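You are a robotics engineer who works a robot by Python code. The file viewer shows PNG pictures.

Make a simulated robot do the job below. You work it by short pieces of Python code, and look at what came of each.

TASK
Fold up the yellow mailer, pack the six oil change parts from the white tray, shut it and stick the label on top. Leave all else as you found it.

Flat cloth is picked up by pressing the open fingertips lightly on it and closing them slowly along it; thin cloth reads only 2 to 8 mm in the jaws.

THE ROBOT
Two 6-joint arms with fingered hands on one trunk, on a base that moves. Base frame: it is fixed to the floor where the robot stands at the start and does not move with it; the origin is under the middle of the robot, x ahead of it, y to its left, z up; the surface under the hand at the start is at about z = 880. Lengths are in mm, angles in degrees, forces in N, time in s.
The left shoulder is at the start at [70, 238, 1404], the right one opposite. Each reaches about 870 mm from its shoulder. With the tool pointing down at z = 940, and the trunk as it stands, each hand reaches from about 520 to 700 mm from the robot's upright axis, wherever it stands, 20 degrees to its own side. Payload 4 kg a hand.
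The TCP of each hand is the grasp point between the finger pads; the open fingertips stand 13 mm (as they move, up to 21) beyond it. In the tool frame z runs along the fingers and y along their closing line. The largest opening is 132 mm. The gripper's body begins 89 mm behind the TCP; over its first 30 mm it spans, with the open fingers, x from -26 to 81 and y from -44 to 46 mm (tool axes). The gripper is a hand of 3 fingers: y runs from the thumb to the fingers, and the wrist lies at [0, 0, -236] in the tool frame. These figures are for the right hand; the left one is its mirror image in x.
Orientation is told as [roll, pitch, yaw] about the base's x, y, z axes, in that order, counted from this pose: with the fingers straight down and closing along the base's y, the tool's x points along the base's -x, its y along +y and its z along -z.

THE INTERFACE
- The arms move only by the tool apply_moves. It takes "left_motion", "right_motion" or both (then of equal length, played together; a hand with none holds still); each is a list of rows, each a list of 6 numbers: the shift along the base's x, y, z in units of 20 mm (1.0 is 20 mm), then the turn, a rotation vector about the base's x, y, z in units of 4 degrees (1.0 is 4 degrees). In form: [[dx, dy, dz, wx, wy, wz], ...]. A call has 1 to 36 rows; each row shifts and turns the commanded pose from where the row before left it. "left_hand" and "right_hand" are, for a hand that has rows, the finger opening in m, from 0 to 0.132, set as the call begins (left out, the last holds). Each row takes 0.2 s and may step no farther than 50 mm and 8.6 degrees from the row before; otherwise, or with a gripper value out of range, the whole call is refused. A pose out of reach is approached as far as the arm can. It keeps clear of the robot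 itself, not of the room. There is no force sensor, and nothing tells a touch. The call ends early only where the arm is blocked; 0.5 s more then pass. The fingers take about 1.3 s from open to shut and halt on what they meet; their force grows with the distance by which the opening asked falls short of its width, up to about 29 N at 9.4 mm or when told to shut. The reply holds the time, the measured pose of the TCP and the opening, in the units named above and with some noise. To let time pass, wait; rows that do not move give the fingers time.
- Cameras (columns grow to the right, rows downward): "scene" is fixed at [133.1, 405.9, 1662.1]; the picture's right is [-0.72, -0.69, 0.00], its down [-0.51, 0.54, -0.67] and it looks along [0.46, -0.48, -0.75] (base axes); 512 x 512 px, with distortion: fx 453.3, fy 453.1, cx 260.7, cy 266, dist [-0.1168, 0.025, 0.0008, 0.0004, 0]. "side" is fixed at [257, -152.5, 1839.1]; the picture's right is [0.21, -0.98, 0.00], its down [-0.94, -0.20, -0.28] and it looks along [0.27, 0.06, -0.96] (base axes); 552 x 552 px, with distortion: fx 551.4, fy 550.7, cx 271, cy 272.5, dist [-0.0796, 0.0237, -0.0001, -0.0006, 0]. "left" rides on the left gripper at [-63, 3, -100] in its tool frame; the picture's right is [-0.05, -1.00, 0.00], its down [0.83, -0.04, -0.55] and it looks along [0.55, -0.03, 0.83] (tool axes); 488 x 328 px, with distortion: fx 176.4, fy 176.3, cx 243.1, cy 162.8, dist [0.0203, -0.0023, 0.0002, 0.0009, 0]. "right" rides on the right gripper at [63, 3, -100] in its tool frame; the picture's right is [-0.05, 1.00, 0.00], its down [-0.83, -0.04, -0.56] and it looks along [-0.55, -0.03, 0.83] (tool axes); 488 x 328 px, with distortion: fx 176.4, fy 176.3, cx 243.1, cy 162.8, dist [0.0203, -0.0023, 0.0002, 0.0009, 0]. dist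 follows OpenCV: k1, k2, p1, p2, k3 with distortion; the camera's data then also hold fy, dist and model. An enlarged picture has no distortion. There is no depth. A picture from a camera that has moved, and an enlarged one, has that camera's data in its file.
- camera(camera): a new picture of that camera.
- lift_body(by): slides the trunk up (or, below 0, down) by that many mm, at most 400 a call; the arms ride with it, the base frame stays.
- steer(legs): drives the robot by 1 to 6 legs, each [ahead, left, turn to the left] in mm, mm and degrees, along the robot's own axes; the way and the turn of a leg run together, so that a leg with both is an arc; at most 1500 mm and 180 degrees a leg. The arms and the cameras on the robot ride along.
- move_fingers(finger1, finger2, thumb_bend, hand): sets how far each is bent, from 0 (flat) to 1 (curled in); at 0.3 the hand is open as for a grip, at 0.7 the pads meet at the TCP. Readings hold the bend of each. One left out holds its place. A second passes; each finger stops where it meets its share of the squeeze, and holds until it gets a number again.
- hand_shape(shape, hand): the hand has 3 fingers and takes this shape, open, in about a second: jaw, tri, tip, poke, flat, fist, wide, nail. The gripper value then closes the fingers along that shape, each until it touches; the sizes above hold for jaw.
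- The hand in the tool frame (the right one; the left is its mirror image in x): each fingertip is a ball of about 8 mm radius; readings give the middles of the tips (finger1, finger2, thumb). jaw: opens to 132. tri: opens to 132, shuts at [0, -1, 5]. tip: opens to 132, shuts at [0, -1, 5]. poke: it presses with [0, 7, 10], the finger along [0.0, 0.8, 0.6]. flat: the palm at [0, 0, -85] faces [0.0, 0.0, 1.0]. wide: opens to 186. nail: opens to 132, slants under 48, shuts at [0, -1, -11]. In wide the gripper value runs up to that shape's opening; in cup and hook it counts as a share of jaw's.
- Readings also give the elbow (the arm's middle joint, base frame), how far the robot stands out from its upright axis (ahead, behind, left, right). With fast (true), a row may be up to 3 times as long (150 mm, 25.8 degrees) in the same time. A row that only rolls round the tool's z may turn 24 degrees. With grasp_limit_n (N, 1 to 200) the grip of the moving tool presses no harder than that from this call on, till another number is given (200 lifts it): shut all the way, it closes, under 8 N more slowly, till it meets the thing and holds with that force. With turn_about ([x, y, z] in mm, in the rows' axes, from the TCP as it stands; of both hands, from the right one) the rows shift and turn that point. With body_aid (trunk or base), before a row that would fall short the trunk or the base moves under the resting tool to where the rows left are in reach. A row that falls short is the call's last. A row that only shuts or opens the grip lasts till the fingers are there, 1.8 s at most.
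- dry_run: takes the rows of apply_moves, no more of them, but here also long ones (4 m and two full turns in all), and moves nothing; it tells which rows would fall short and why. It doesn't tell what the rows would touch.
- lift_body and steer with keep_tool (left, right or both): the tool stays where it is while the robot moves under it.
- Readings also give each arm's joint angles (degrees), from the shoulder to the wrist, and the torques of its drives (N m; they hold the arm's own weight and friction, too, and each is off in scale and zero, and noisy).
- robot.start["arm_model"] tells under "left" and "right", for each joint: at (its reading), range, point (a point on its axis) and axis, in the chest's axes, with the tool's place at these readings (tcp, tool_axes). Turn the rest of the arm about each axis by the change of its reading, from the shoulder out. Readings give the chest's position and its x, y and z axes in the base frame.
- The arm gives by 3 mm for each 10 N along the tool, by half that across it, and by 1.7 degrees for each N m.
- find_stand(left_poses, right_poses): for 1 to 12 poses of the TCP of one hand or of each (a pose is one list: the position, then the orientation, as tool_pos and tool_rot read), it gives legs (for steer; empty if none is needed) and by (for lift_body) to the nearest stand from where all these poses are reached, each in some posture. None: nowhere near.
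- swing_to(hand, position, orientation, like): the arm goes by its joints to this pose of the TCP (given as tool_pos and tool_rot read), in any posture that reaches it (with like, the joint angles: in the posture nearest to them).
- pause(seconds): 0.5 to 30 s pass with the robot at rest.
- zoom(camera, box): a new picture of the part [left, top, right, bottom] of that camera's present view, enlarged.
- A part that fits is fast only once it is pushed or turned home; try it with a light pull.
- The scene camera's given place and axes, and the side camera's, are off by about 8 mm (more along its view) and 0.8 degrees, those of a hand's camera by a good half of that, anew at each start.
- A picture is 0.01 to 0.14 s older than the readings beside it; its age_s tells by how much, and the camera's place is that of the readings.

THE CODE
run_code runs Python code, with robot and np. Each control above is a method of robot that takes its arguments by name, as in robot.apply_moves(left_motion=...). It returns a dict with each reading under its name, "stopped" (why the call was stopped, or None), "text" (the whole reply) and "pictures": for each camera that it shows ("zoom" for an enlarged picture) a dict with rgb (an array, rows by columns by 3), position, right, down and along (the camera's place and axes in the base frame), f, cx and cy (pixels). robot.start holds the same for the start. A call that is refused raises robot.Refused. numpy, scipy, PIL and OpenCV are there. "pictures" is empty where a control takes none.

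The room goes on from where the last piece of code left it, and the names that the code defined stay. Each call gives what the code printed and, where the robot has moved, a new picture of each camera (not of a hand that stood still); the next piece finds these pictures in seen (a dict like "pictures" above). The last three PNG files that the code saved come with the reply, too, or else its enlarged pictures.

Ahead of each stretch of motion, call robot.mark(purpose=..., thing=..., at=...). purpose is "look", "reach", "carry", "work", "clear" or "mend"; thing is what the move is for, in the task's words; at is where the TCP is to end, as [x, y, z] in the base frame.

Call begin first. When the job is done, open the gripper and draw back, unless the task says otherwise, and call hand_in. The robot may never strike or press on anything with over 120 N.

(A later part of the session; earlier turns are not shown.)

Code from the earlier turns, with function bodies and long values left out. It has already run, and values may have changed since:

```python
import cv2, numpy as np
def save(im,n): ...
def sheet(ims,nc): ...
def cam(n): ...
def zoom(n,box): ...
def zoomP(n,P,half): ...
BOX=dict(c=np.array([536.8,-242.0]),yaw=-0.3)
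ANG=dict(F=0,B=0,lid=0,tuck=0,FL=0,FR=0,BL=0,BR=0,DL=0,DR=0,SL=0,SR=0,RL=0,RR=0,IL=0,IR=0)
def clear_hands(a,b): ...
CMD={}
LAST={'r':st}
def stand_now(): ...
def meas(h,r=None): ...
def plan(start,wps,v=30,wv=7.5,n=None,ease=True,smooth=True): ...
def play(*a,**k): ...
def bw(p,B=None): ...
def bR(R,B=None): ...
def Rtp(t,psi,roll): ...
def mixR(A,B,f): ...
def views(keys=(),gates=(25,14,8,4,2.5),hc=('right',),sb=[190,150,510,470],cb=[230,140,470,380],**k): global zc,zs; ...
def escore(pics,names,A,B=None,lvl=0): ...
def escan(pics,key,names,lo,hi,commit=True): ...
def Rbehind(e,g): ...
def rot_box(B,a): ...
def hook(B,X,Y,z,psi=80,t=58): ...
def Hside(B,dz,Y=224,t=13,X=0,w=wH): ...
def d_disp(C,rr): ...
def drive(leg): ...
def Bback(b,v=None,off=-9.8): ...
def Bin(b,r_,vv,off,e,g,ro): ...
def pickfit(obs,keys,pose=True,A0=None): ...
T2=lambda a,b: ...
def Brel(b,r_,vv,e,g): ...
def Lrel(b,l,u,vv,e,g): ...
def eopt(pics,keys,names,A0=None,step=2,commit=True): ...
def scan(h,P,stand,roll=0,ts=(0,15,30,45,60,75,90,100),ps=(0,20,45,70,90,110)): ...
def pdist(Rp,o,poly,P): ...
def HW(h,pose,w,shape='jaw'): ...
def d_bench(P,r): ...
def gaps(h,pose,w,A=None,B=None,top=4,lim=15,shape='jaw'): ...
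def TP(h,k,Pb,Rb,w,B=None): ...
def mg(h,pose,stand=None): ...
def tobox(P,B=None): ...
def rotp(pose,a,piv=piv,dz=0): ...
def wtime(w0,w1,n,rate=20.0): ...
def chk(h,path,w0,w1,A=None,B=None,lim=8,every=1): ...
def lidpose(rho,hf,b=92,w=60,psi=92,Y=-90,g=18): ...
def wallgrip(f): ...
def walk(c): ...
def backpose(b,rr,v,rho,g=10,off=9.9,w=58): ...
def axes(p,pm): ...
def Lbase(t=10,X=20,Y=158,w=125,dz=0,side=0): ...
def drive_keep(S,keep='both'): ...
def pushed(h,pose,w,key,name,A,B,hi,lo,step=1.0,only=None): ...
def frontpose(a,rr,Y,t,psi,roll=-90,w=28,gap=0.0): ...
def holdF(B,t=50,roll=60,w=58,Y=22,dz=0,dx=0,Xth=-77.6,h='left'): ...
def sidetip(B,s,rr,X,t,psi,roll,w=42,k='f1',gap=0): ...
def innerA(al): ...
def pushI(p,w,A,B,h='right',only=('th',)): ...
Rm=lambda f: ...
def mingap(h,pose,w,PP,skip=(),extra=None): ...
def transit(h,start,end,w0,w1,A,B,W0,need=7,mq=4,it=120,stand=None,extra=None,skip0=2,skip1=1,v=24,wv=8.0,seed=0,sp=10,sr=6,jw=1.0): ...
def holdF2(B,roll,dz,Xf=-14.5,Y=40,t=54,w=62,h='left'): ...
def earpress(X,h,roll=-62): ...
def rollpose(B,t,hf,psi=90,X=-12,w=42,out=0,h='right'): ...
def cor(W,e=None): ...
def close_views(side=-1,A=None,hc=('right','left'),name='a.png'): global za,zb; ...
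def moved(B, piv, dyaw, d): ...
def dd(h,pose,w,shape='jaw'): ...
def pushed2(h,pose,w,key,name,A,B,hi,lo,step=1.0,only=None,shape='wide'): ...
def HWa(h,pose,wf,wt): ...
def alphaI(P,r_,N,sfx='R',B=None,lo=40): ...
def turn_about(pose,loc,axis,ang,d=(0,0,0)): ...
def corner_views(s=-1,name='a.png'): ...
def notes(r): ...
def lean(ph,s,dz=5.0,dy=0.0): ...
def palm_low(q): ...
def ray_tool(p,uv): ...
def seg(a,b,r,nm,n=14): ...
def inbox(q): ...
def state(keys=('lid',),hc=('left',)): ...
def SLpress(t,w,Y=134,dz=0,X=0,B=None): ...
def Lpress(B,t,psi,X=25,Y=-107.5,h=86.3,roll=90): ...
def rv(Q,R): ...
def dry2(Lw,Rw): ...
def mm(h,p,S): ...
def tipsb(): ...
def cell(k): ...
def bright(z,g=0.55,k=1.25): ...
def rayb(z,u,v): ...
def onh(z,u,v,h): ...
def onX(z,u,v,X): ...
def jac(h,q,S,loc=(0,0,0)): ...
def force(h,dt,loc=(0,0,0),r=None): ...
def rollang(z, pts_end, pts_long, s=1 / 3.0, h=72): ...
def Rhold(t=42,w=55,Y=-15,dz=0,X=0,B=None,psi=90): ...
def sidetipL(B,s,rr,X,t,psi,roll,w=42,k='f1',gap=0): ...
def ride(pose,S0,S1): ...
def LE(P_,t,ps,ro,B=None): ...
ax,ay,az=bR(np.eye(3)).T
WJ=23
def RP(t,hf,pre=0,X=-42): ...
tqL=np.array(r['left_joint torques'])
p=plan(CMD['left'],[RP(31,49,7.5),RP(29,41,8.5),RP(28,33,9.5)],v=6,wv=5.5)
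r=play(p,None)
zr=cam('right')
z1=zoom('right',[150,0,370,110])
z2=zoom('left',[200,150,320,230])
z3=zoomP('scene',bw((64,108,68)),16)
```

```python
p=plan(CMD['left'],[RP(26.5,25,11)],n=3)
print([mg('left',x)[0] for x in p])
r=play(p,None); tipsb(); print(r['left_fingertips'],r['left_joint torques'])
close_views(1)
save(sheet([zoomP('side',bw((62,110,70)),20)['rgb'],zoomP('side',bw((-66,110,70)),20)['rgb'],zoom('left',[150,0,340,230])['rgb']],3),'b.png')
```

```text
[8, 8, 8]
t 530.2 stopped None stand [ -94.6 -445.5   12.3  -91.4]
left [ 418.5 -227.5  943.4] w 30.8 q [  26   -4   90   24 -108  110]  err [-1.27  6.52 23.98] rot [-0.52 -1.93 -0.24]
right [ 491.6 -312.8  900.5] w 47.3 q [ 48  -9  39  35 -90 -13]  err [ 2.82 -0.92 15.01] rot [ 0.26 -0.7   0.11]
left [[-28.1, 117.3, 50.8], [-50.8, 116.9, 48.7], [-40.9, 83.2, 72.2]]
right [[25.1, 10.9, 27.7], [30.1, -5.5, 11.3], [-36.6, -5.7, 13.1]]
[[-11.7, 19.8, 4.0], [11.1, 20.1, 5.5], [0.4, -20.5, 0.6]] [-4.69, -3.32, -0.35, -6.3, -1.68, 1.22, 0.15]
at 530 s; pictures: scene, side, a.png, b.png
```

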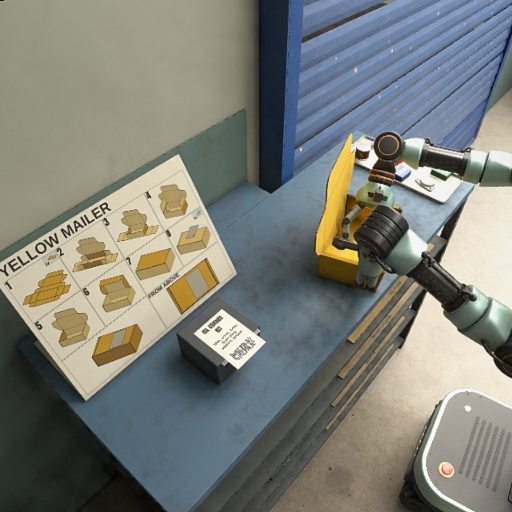

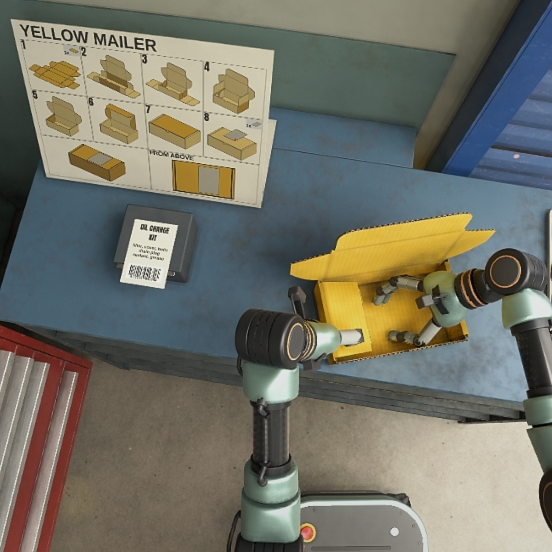

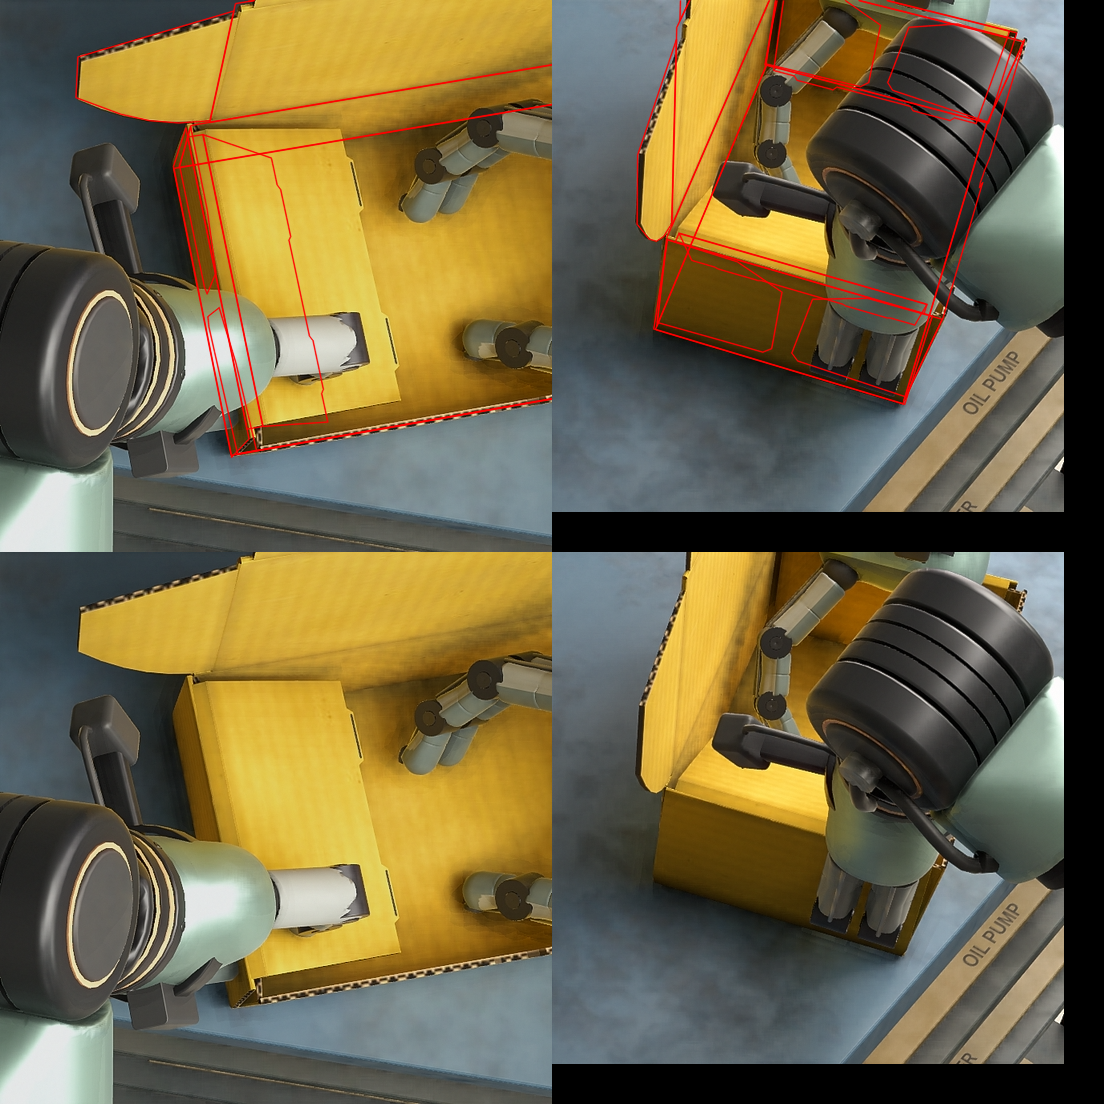

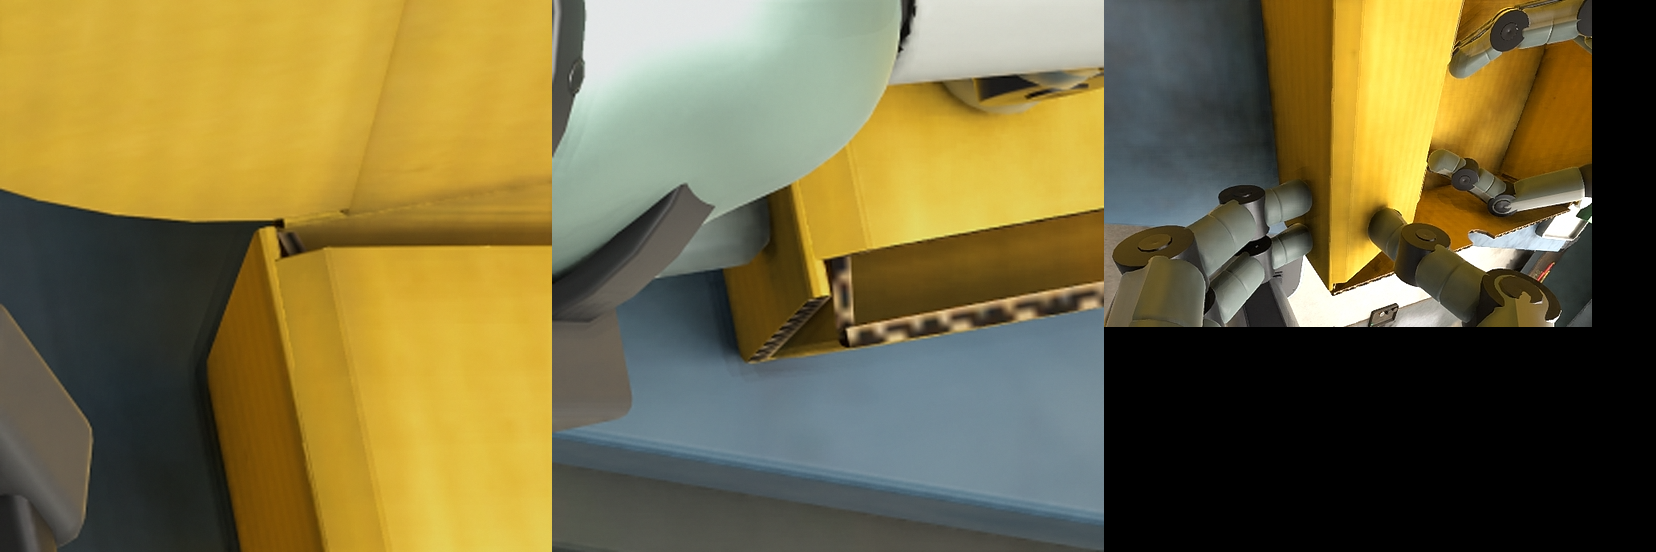

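```python
zA=zoomP('side',bw((-69,109,70)),9); zB=zoomP('side',bw((65,109,70)),9); zC=zoom('left',[215,175,285,222]); zD=zoomP('scene',bw((-69,109,70)),10); zE=zoomP('scene',bw((65,109,70)),10)
save(sheet([zA['rgb'],zB['rgb'],bright(zC,0.8,1.05),zD['rgb'],zE['rgb']],3),'a.png')
```

```text
at 530 s; pictures: a.png
```

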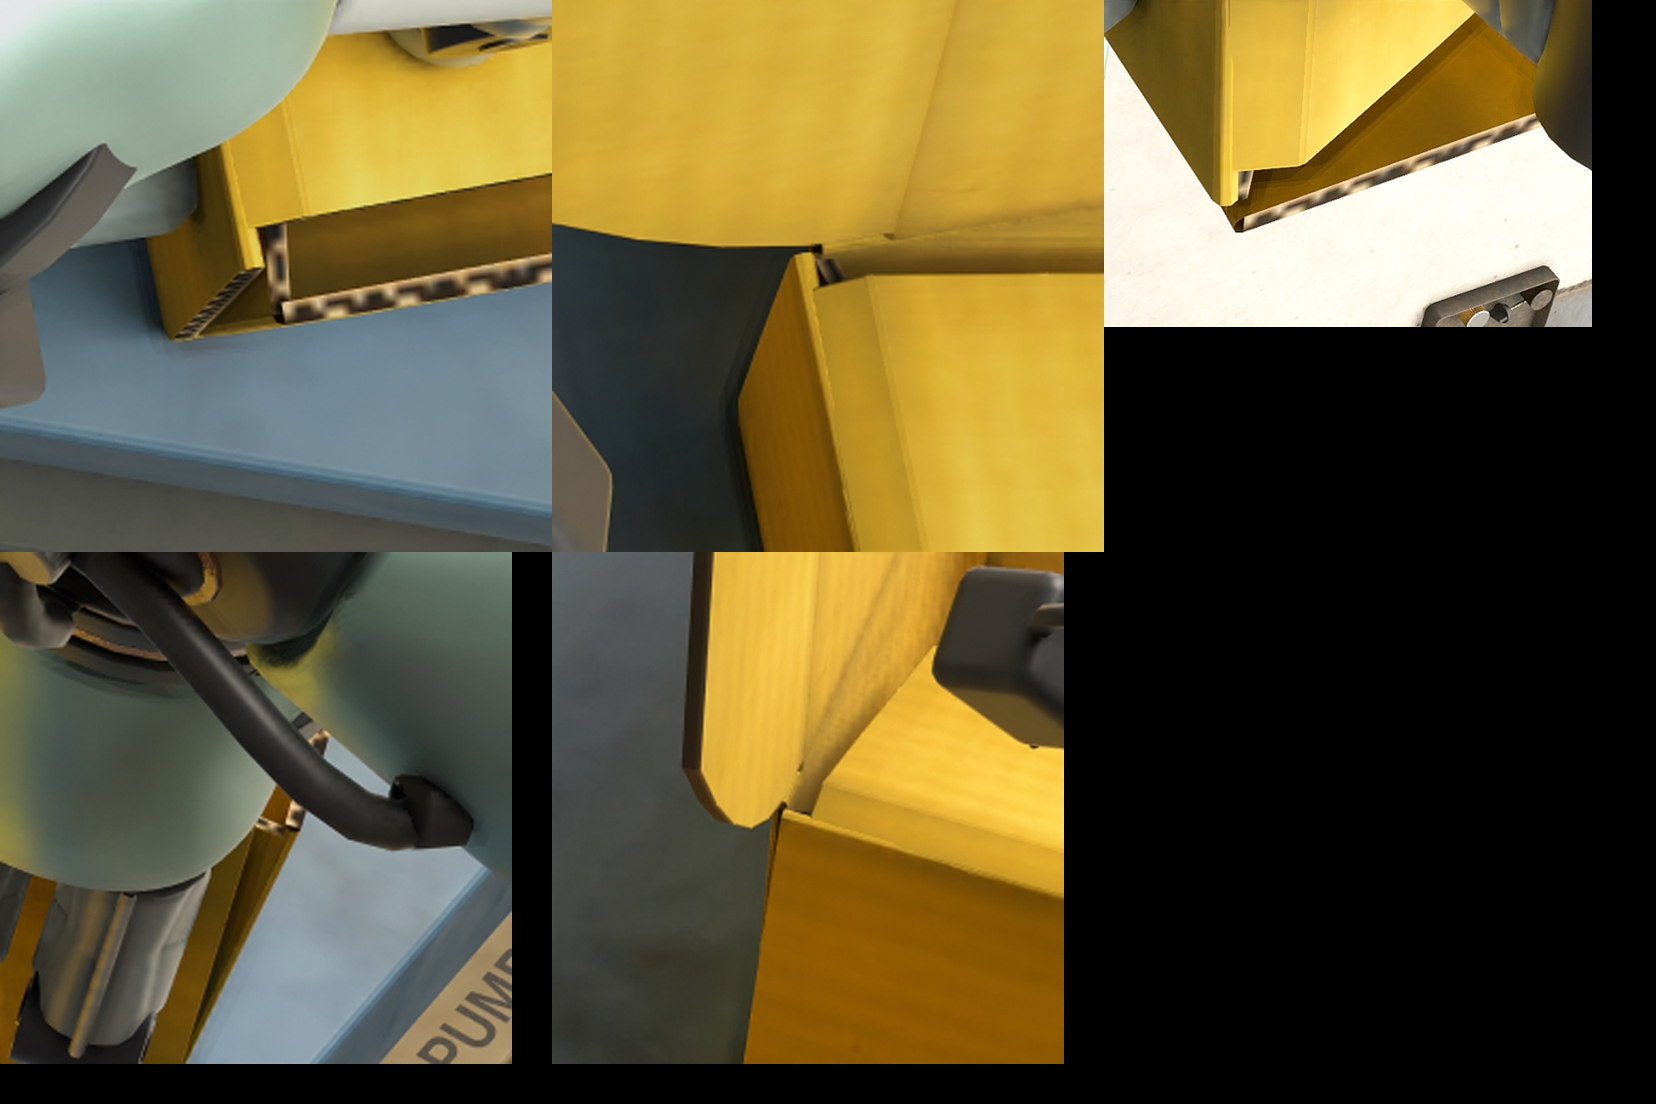

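```python
ANG.update(RL=87,IL=30,FL=97)
views(('IL',),hc=('left',),sb=[190,170,510,450],cb=[250,120,470,380]); tipsb()
def Rpush(al,r=52,t=45,X=-20,gap=0,B=None,psi=90,w=0):
    B=B or BOX; a=np.radians(al-90); u=np.array([0,-np.cos(a),-np.sin(a)]); n=np.array([0,-np.sin(a),np.cos(a)])
    Rb=Rtp(t,psi,-90); T=[Rb@np.array(x) for x in ((12,0,4.5),(-12,0,4.5))]; o=min(T,key=lambda x:x@n)
    return (bw(np.array([X,106.5,70.75])+r*u+(9.5+gap)*n-o,B),bR(Rb,B))
Lr=RP(64,36,6.5)
for al,r_ in ((95,54),(110,54),(125,54),(140,53),(155,50),(168,46),(180,42)):
    p=Rpush(al,r_); A_={**ANG,'RL':88,'IL':al-88}
    print(al,np.round(tobox(p[0])),gaps('right',p,-16,A_,top=4,lim=14),clear_hands(('left',*RP(64,44,4),WJ),('right',*p,0)))
res=[]
for hd in (12,17,22):
  for X in range(-680,-540,20):
    for Y in range(40,200,10):
        c=bw((X,Y-(BOX['yaw']-hd)*np.pi/180*X,0)); S=(c[0],c[1],hd,-91)
        a=[mm('left',Lr,S),mm('left',RP(64,20,6.5),S),mm('right',Rpush(180,42),S),mm('right',Rpush(95,54),S),mm('right',CMD['right'],S)]
        res.append((round(min(a),1),tuple(np.round(S).astype(int).tolist()),np.round(a).tolist()))
res.sort(reverse=True)
for x in res[:8]: print(x)
print([x for x in res if x[1][2]==12][:3])
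```

```text
box [ 493.77 -307.07   22.03] {'IL': (30.0, 0)} n 495 rms 1.24
left [[-27.8, 117.6, 50.8], [-50.6, 117.3, 48.7], [-40.6, 83.6, 72.2]]
right [[25.3, 11.2, 27.7], [30.4, -5.2, 11.3], [-36.3, -5.4, 13.1]]
95 [-20.  57.  87.] [(-0.9, 'IL', 'f2tip', 53, 19)] ('thtip-thtip', 24.5)
110 [-20.  58.  73.] [(-0.9, 'IL', 'f2tip', 53, 19)] ('thtip-thtip', 25.4)
125 [-20.  62.  59.] [(-0.9, 'IL', 'f2tip', 54, 19)] ('thtip-f1tip', 25.8)
140 [-20.  53.  31.] [(-0.9, 'IL', 'f1tip', 53, 19), (7.9, 'base', 'f2tip', -19, 48), (10.4, 'bench', 'f2tip'), (10.7, 'F', 'th', 69, -11)] ('f1tip-f1tip', 38.8)
155 [-20.  65.  24.] [(-0.8, 'IL', 'f1tip', 50, 19), (1.1, 'base', 'f2tip', -19, 60), (3.6, 'bench', 'f2tip'), (9.8, 'F', 'th', 68, -17)] ('f1tip-f1tip', 30.0)
168 [-20.  76.  22.] [(-0.7, 'IL', 'f1tip', 46, 19), (-0.7, 'base', 'f2tip', -19, 70), (1.8, 'bench', 'f2tip'), (6.7, 'FL', 'f1tip', 51, 22)] ('f1tip-f1tip', 21.7)
180 [-20.  85.  23.] [(-2.6, 'FL', 'f1tip', 50, 23), (-0.7, 'IL', 'f1tip', 42, 19), (0.4, 'base', 'f2tip', -19, 80), (2.9, 'bench', 'f2tip')] ('f1tip-f1tip', 14.6)
(15.3, (-115, -456, 22, -91), [22.0, 22.0, 16.0, 15.0, 19.0])
(14.9, (-119, -447, 22, -91), [21.0, 21.0, 17.0, 15.0, 19.0])
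(14.5, (-122, -437, 22, -91), [20.0, 20.0, 18.0, 15.0, 19.0])
(14.4, (-111, -465, 22, -91), [24.0, 24.0, 14.0, 16.0, 19.0])
(14.1, (-126, -428, 22, -91), [19.0, 19.0, 19.0, 14.0, 18.0])
(13.8, (-130, -419, 22, -91), [18.0, 18.0, 20.0, 14.0, 18.0])
(13.5, (-134, -410, 22, -91), [15.0, 16.0, 21.0, 14.0, 18.0])
(12.8, (-100, -439, 22, -91), [21.0, 21.0, 15.0, 13.0, 20.0])
[(9.3, (-108, -366, 12, -91), [24.0, 24.0, 11.0, 9.0, 15.0]), (9.1, (-112, -356, 12, -91), [21.0, 21.0, 14.0, 9.0, 15.0]), (8.8, (-116, -347, 12, -91), [17.0, 17.0, 16.0, 9.0, 14.0])]
at 530 s; pictures: a.png
```

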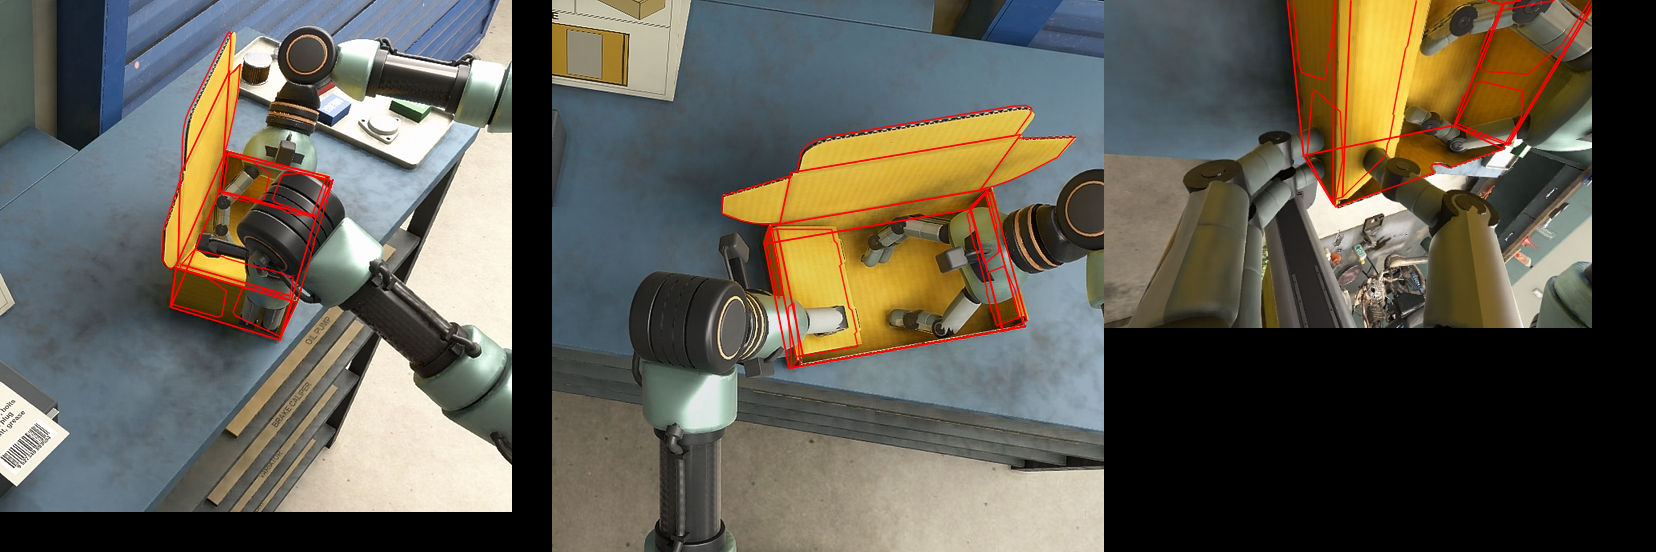

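```python
eL=np.array([1.0,-1.0,1.0])
p=plan(CMD['left'],[RP(31,44,8.5),RP(45,45,7),RP(55,41,6.5),RP(64,35,6.5)],v=8,wv=5)
robot.mark(purpose='work',thing='yellow mailer (hold the top of the left side wall)',at=[float(x) for x in p[-1][0]])
r=play(p,None); tipsb(); print(r['left_fingertips'],r['left_joint torques'])
ANG.update(RL=87,IL=10)
close_views(1)
save(sheet([zoomP('side',bw((62,110,70)),20)['rgb'],zoomP('side',bw((-56,110,70)),20)['rgb'],zoom('left',[170,70,340,220])['rgb']],3),'b.png')
```

```text
t 533.3 stopped None stand [ -94.7 -445.5   12.2  -91.3]
left [ 412.1 -213.2  940.4] w 26.7 q [ 18  13  80  75 -87 101]  err [-1.62  6.58  4.12] rot [ 0.58 -0.09 -0.03]
right [ 491.5 -312.2  899.7] w 46.5 q [ 47  -9  40  35 -90 -13]  err [ 2.72 -0.32 14.21] rot [ 0.29 -0.4   0.1 ]
left [[-27.9, 122.1, 43.8], [-52.0, 121.8, 44.6], [-40.8, 100.8, 81.5]]
right [[22.5, 11.7, 26.7], [31.2, -6.3, 11.9], [-34.4, -4.7, 13.1]]
[[-12.5, 16.7, 3.3], [11.6, 15.8, 3.2], [0.2, -26.6, 5.6]] [4.47, -0.89, -0.48, 2.9, 0.6, 0.33, -0.04]
at 533 s; pictures: scene, left, side, a.png, b.png
```

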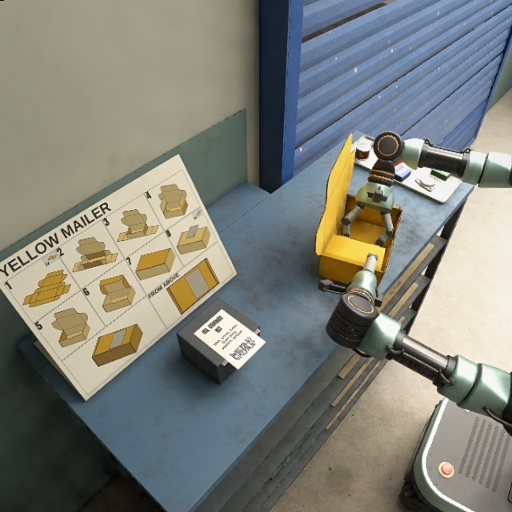

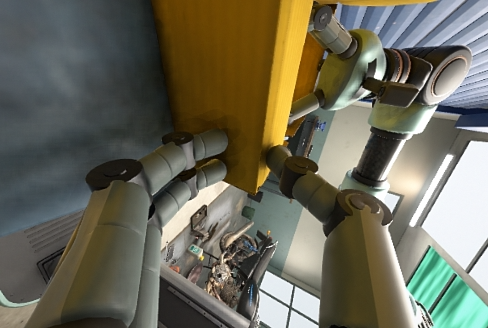

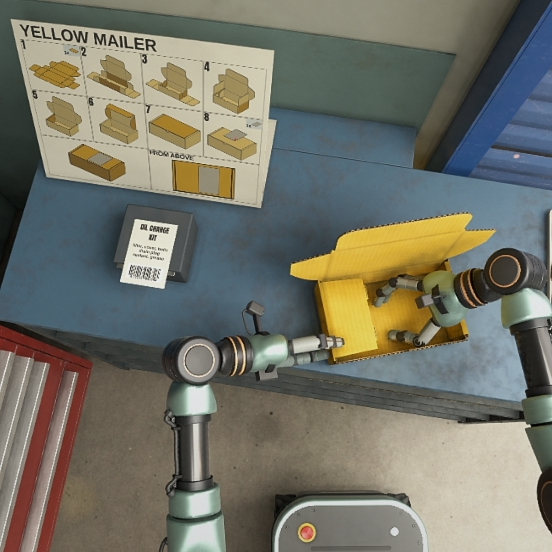

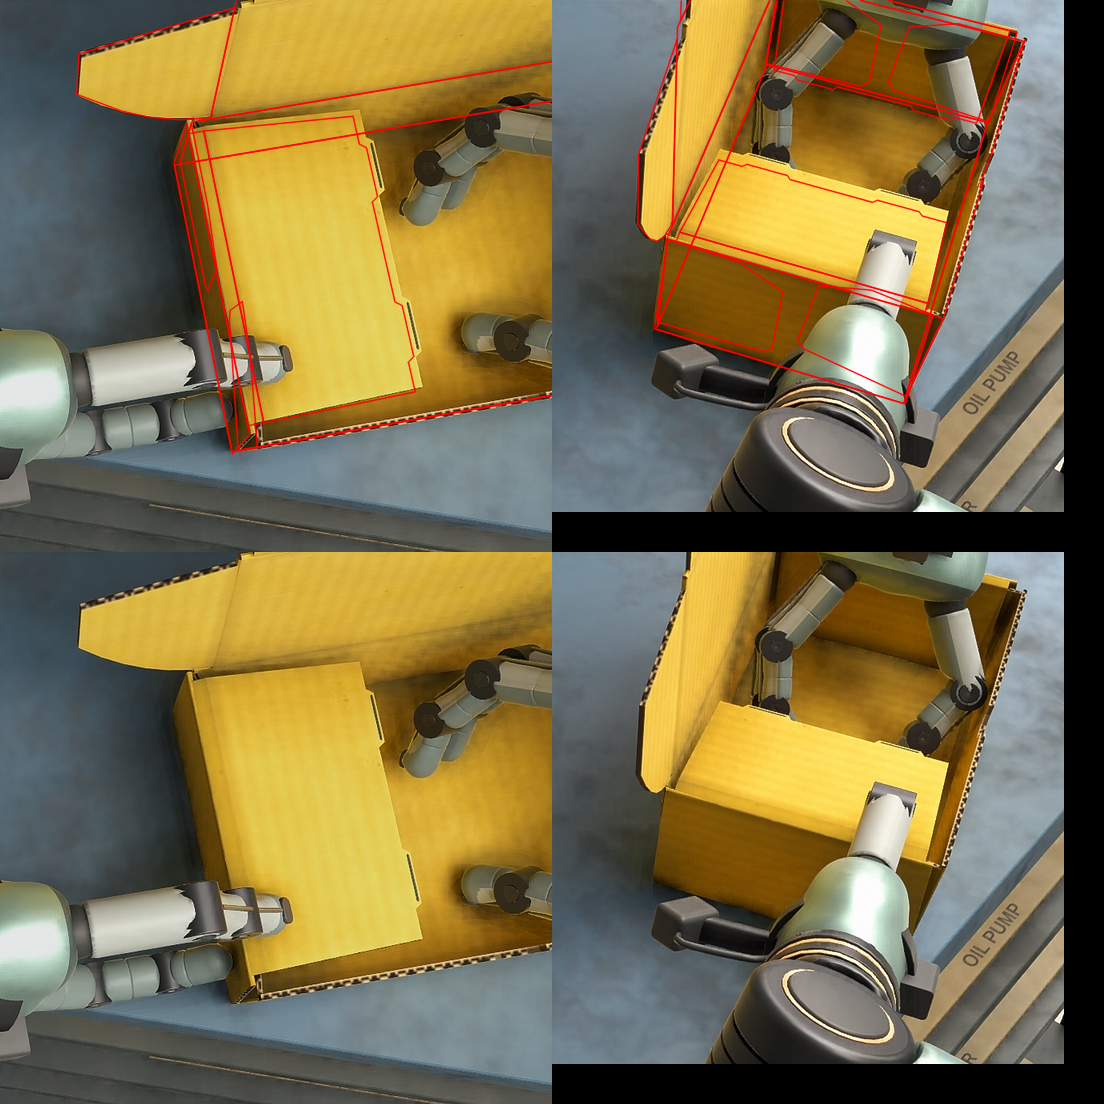

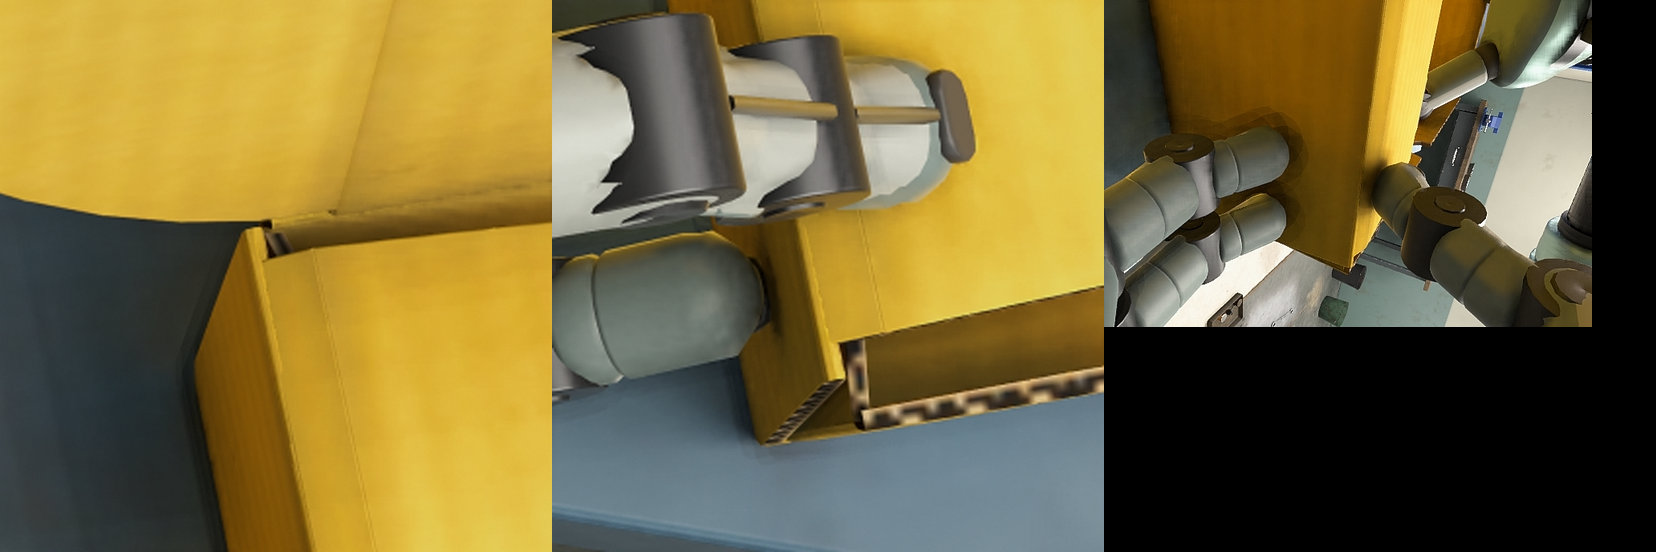

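```python
p=plan(CMD['left'],[RP(69,27,6)],n=3)
r=play(p,None,quiet=True)
robot.mark(purpose='reach',thing='yellow mailer (left inner wall)',at=[float(x) for x in Rpush(95,54)[0]])
s=stand_now(); r=drive_keep((-110,-452,21),keep='both'); print(notes(r))
tipsb(); print(r['left_fingertips'],r['left_joint torques'])
views((),hc=('left',),sb=[190,170,510,450],cb=[250,120,470,380]); tipsb()
save(sheet([zoomP('side',bw((62,110,70)),20)['rgb'],zoomP('side',bw((-56,110,70)),20)['rgb'],zoom('left',[170,70,340,220])['rgb']],3),'b.png')
```

```text
t 536.2 stopped None stand [-110.6 -456.1   20.6  -91.6]
left [ 411.9 -213.5  934.1] w 27.5 q [ 31   3  58  71 -90  89]  err [-0.97  4.17  5.51] rot [ 0.11 -0.28 -0.23]
right [ 490.7 -314.9  900.3] w 47.5 q [ 41   0  51  42 -93  -9]  err [ 1.92 -3.02 14.81] rot [ 0.42 -0.59  0.01]
[]
left [[-28.6, 120.4, 41.1], [-52.8, 119.8, 41.4], [-41.0, 101.0, 78.2]]
right [[22.5, 10.0, 27.0], [28.9, -7.9, 12.2], [-36.6, -7.5, 14.3]]
[[-12.1, 13.1, 1.8], [12.1, 12.4, 2.3], [0.0, -28.6, 6.6]] [7.13, -4.11, 0.18, 2.32, -0.79, 0.93, 0.13]
box [ 495.04 -311.01   21.82] {} n 593 rms 1.22
left [[-28.8, 124.4, 41.1], [-53.0, 123.7, 41.4], [-41.1, 105.0, 78.2]]
right [[22.7, 14.3, 27.0], [29.3, -3.6, 12.2], [-36.3, -3.5, 14.3]]
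at 536 s; pictures: scene, left, side, a.png, b.png
```

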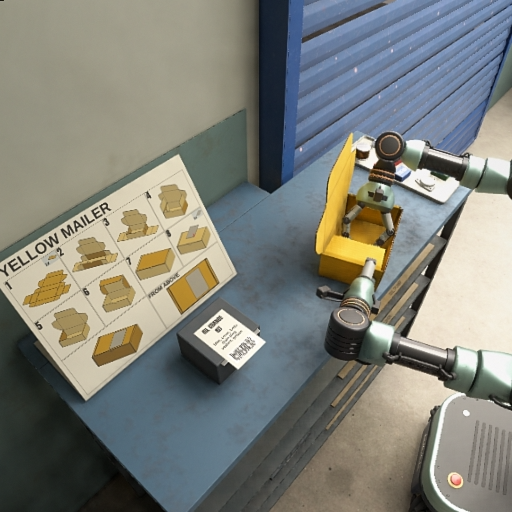

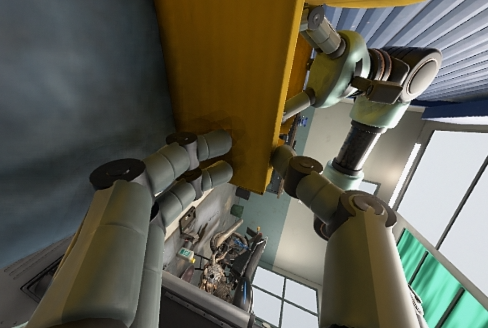

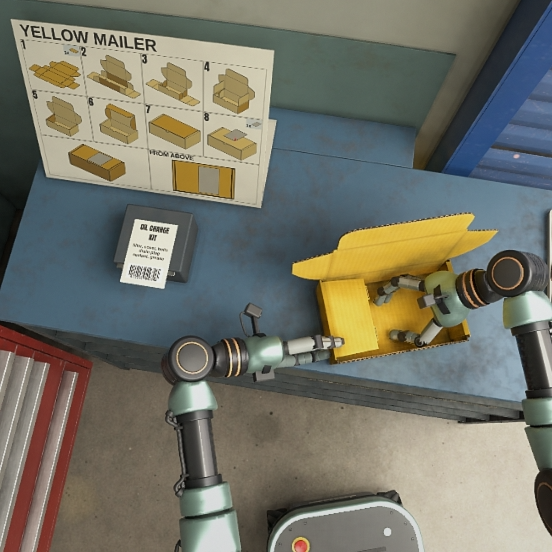

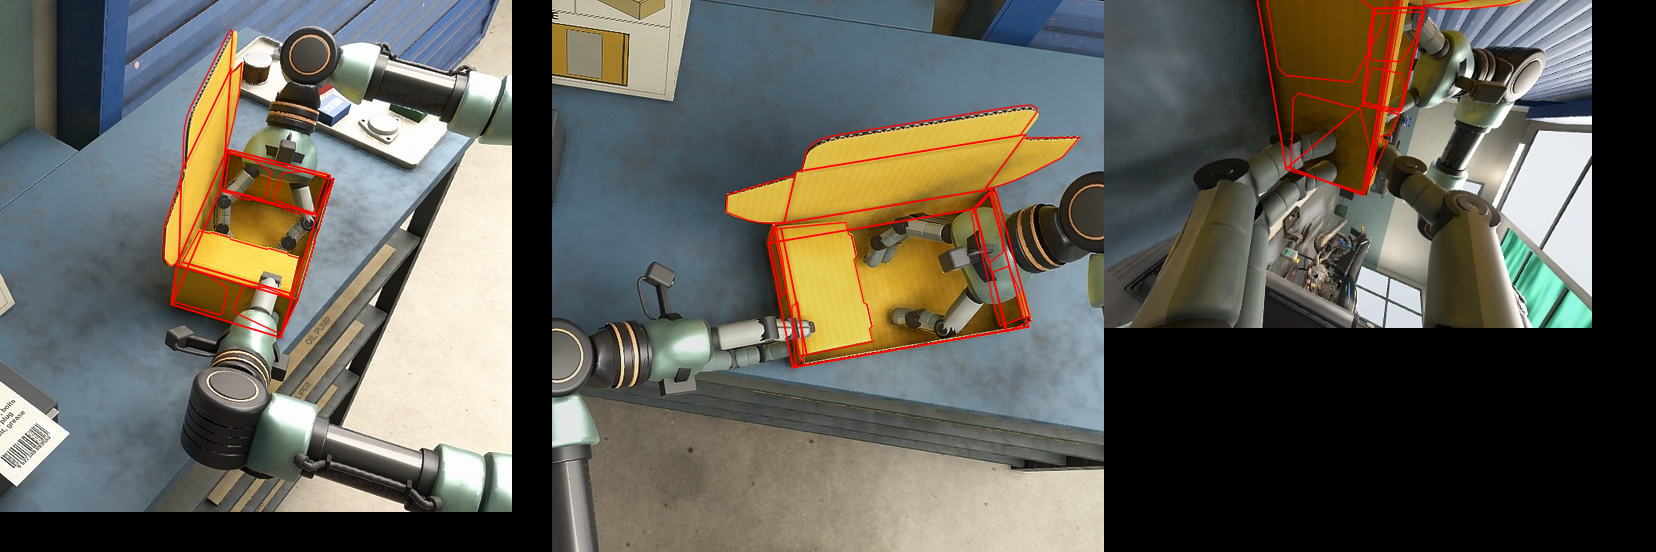

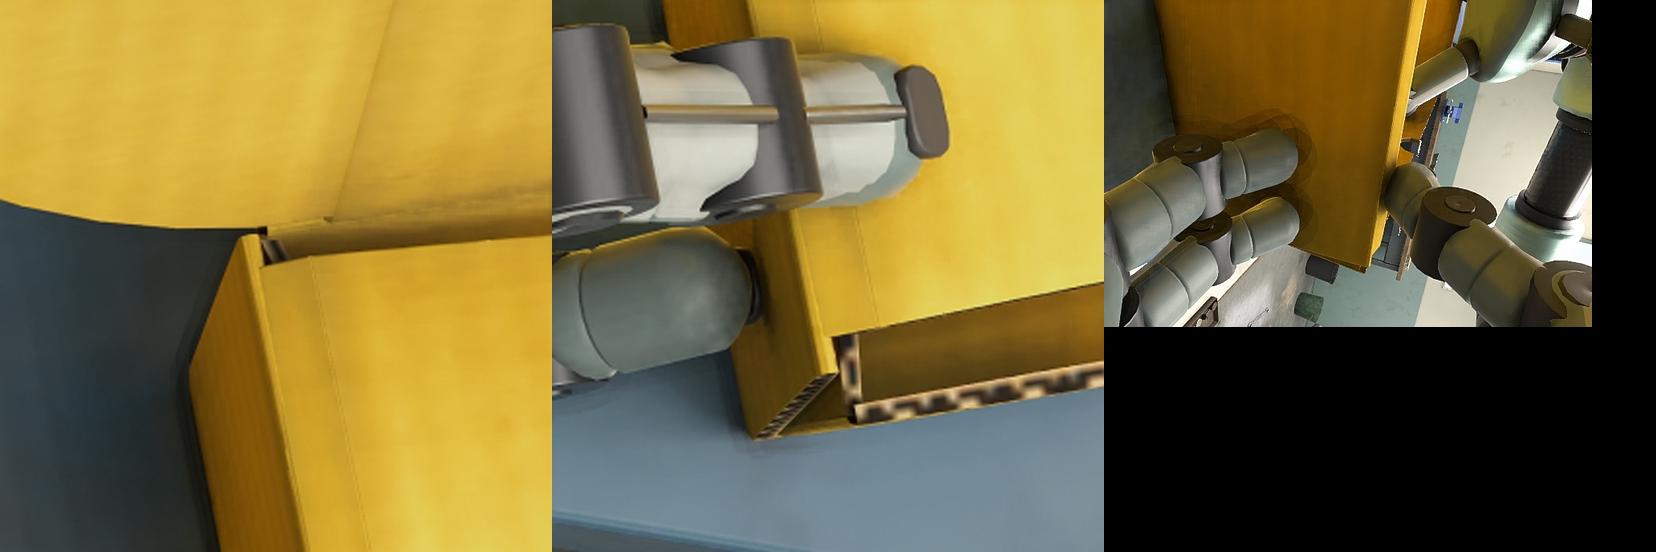

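```python
def Rpush(al,rc=46,t=45,X=-20,gap=0,B=None,psi=90):
    B=B or BOX; a=np.radians(al-90); u=np.array([0,-np.cos(a),-np.sin(a)]); n=np.array([0,-np.sin(a),np.cos(a)])
    Rb=Rtp(t,psi,-90); T=[Rb@np.array(x) for x in ((12,0,4.5),(-12,0,4.5))]; c=(T[0]+T[1])/2; o=min(x@n for x in T)
    return (bw(np.array([X,106.5,70.75])+(rc-c@u)*u+(9.5+gap-o)*n,B),bR(Rb,B))
ANG.update(RL=88,IL=5,FL=93)
ARC=[(95,46),(110,46),(125,46),(140,46),(155,47),(168,47),(180,47)]
for al,rc in ARC:
    p=Rpush(al,rc); print(al,np.round(tobox(p[0])),mg('right',p)[0],gaps('right',p,-16,{**ANG,'IL':al-88},top=4,lim=12),clear_hands(('left',*meas('left'),30),('right',*p,0)))
eR=np.array([-0.5,1.5,1.0])
Rs=CMD['right']; U1=(Rs[0]+az*30,Rs[1]); Rq=Rpush(93,46,gap=7)
W=cor([(bw((-10,-2,62)),mixR(Rs[1],Rq[1],0.5)),(bw((-17,16,98)),Rq[1]),(bw((-20,42,100)),Rq[1]),Rq],eR)
pb=plan(U1,W,v=15)
for p,w in zip(pb,wtime(48,-16,len(pb))): print(np.round(tobox(p[0]-eR)),mg('right',p)[0],gaps('right',(p[0]-eR,p[1]),w,top=3,lim=12))
robot.mark(purpose='reach',thing='yellow mailer (left inner wall)',at=[float(x) for x in pb[-1][0]])
r=play(None,plan(Rs,[U1],n=3),quiet=True)
r=play(None,pb,rw=0); print(r['right_fingertips'],r['left_fingertips'])
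views((),hc=('right',),sb=[190,170,510,450],cb=[250,120,470,380]); tipsb()
```

```text
95 [-20.  56.  87.] 14 [(-0.9, 'IL', 'f2tip', 55, 19)] ('thtip-thtip', 34.2)
110 [-20.  55.  72.] 16 [(-0.9, 'IL', 'f2tip', 56, 19)] ('thtip-f1tip', 33.7)
125 [-20.  59.  57.] 16 [(-0.9, 'IL', 'f2tip', 57, 19)] ('thtip-f1tip', 31.9)
140 [-20.  66.  45.] 16 [(-0.9, 'IL', 'f1tip', 34, 19)] ('thtip-f1tip', 31.5)
155 [-20.  71.  37.] 15 [(-0.8, 'IL', 'f1tip', 36, 19), (11.7, 'F', 'th', 70, -34)] ('f1tip-f1tip', 29.9)
168 [-20.  78.  31.] 15 [(-0.7, 'IL', 'f1tip', 37, 19), (8.2, 'base', 'f2tip', -19, 72), (8.4, 'FL', 'f1tip', 50, 30), (10.7, 'bench', 'f2tip')] ('f1tip-f1tip', 22.7)
180 [-20.  85.  27.] 13 [(-0.7, 'IL', 'f1tip', 38, 19), (0.9, 'FL', 'f1tip', 50, 26), (3.9, 'base', 'f2tip', -19, 80), (6.0, 'SL', 'f1tip', 30, 19)] ('f1tip-f1tip', 15.7)
[-7. -1. 41.] 18 [(7.6, 'F', 'th', 66, 35)]
[-9. -2. 53.] 16 []
[-10.  -2.  64.] 15 []
[-12.   2.  78.] 14 []
[-14.   8.  90.] 12 []
[-17.  15.  98.] 12 []
[-19.  25.  99.] 12 []
[-20.  38. 100.] 12 [(11.6, 'IL', 'f2tip', 72, 19)]
[-20.  50.  98.] 13 [(8.7, 'IL', 'f2tip', 60, 19)]
[-20.  56.  96.] 13 [(6.1, 'IL', 'f2tip', 54, 19)]
t 540.3 stopped None stand [-110.5 -456.1   20.6  -91.8]
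left [ 418.  -213.8  938.8] w 24.9 q [ 30   3  60  72 -90  90]  err [ 5.13  3.87 10.21] rot [-0.24 -0.21 -0.03]
right [ 462.3 -267.5  990.9] w 0.3 q [  39   -5   70   42 -102   14]  err [ 7.18 -2.64 13.68] rot [ 0.34 -0.32 -0.04]
[[11.7, 1.3, 3.9], [-12.3, 2.7, 3.5], [0.6, -0.3, 1.9]] [[-11.8, 15.6, 3.5], [12.2, 15.0, 4.3], [0.0, -25.8, 4.6]]
box [ 499.75 -315.4    21.23] {} n 589 rms 1.2
left [[-27.6, 126.7, 42.8], [-51.6, 125.4, 43.0], [-39.3, 110.9, 81.1]]
right [[-16.4, 69.2, 116.3], [-14.7, 52.1, 99.5], [-17.9, 60.0, 109.8]]
at 543 s; pictures: scene, right, left, side, a.png
```

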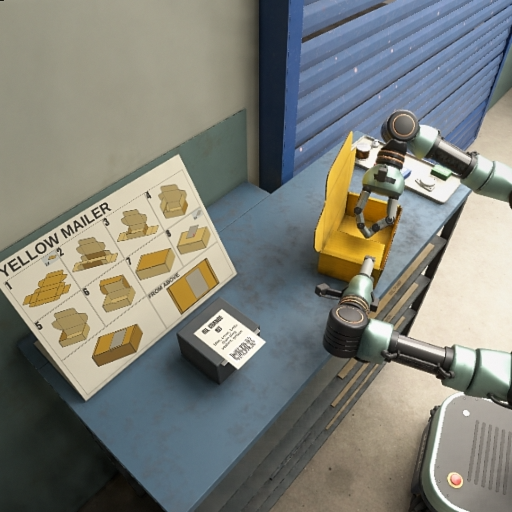

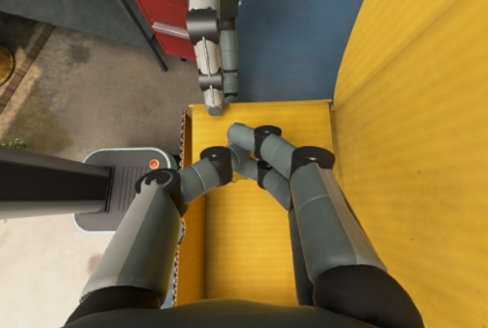

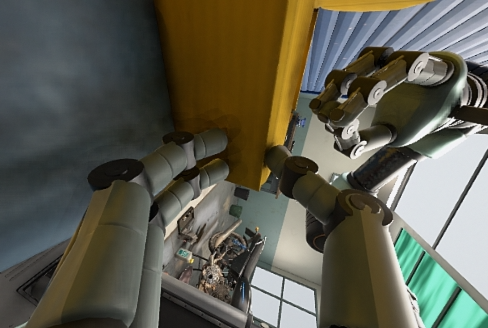

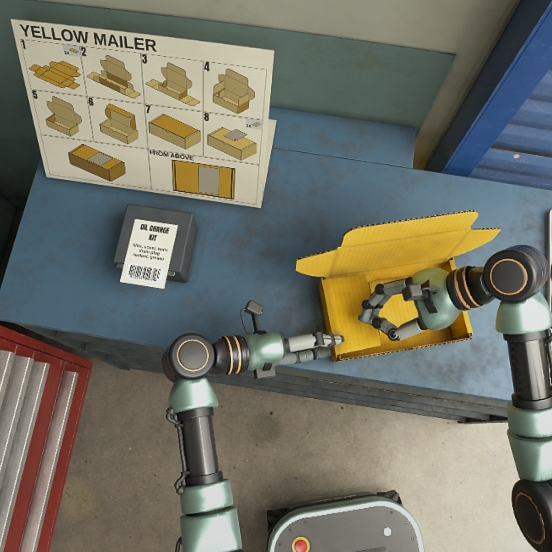

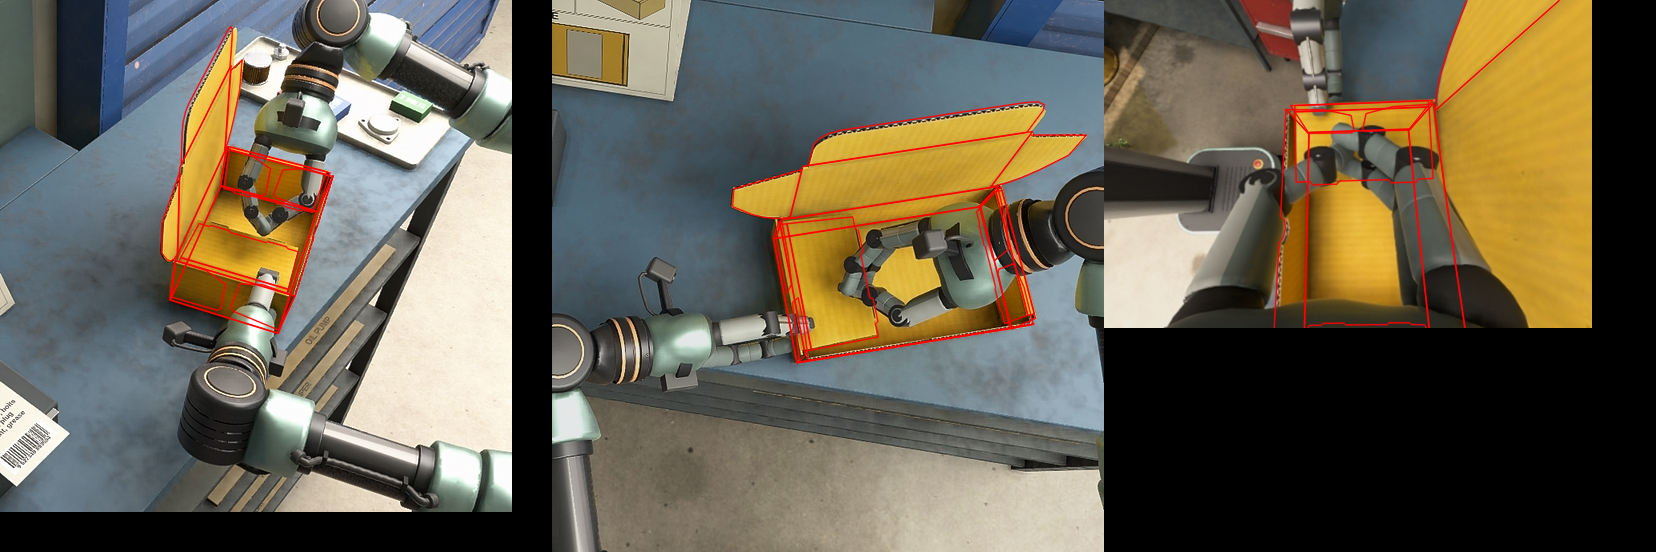

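```python
CMD['right']=meas('right')
print(LAST['r']['left_joint torques'],LAST['r']['chest axes'],LAST['r']['chest position'])
save(sheet([zoomP('side',bw((62,110,70)),20)['rgb'],zoomP('side',bw((-56,110,70)),20)['rgb'],zoom('left',[170,70,340,220])['rgb'],zoom('right',[170,70,270,137])['rgb'],zoomP('scene',bw((0,110,40)),45)['rgb']],3),'b.png')
```

```text
[7.3, 2.8, -0.59, 3.19, -0.88, -0.49, -0.05] [[0.9361, 0.3518, -0.0025], [-0.3518, 0.9361, -0.0004], [0.0022, 0.0012, 1.0]] [-108.6, -454.7, 1312.7]
at 549 s; pictures: b.png
```

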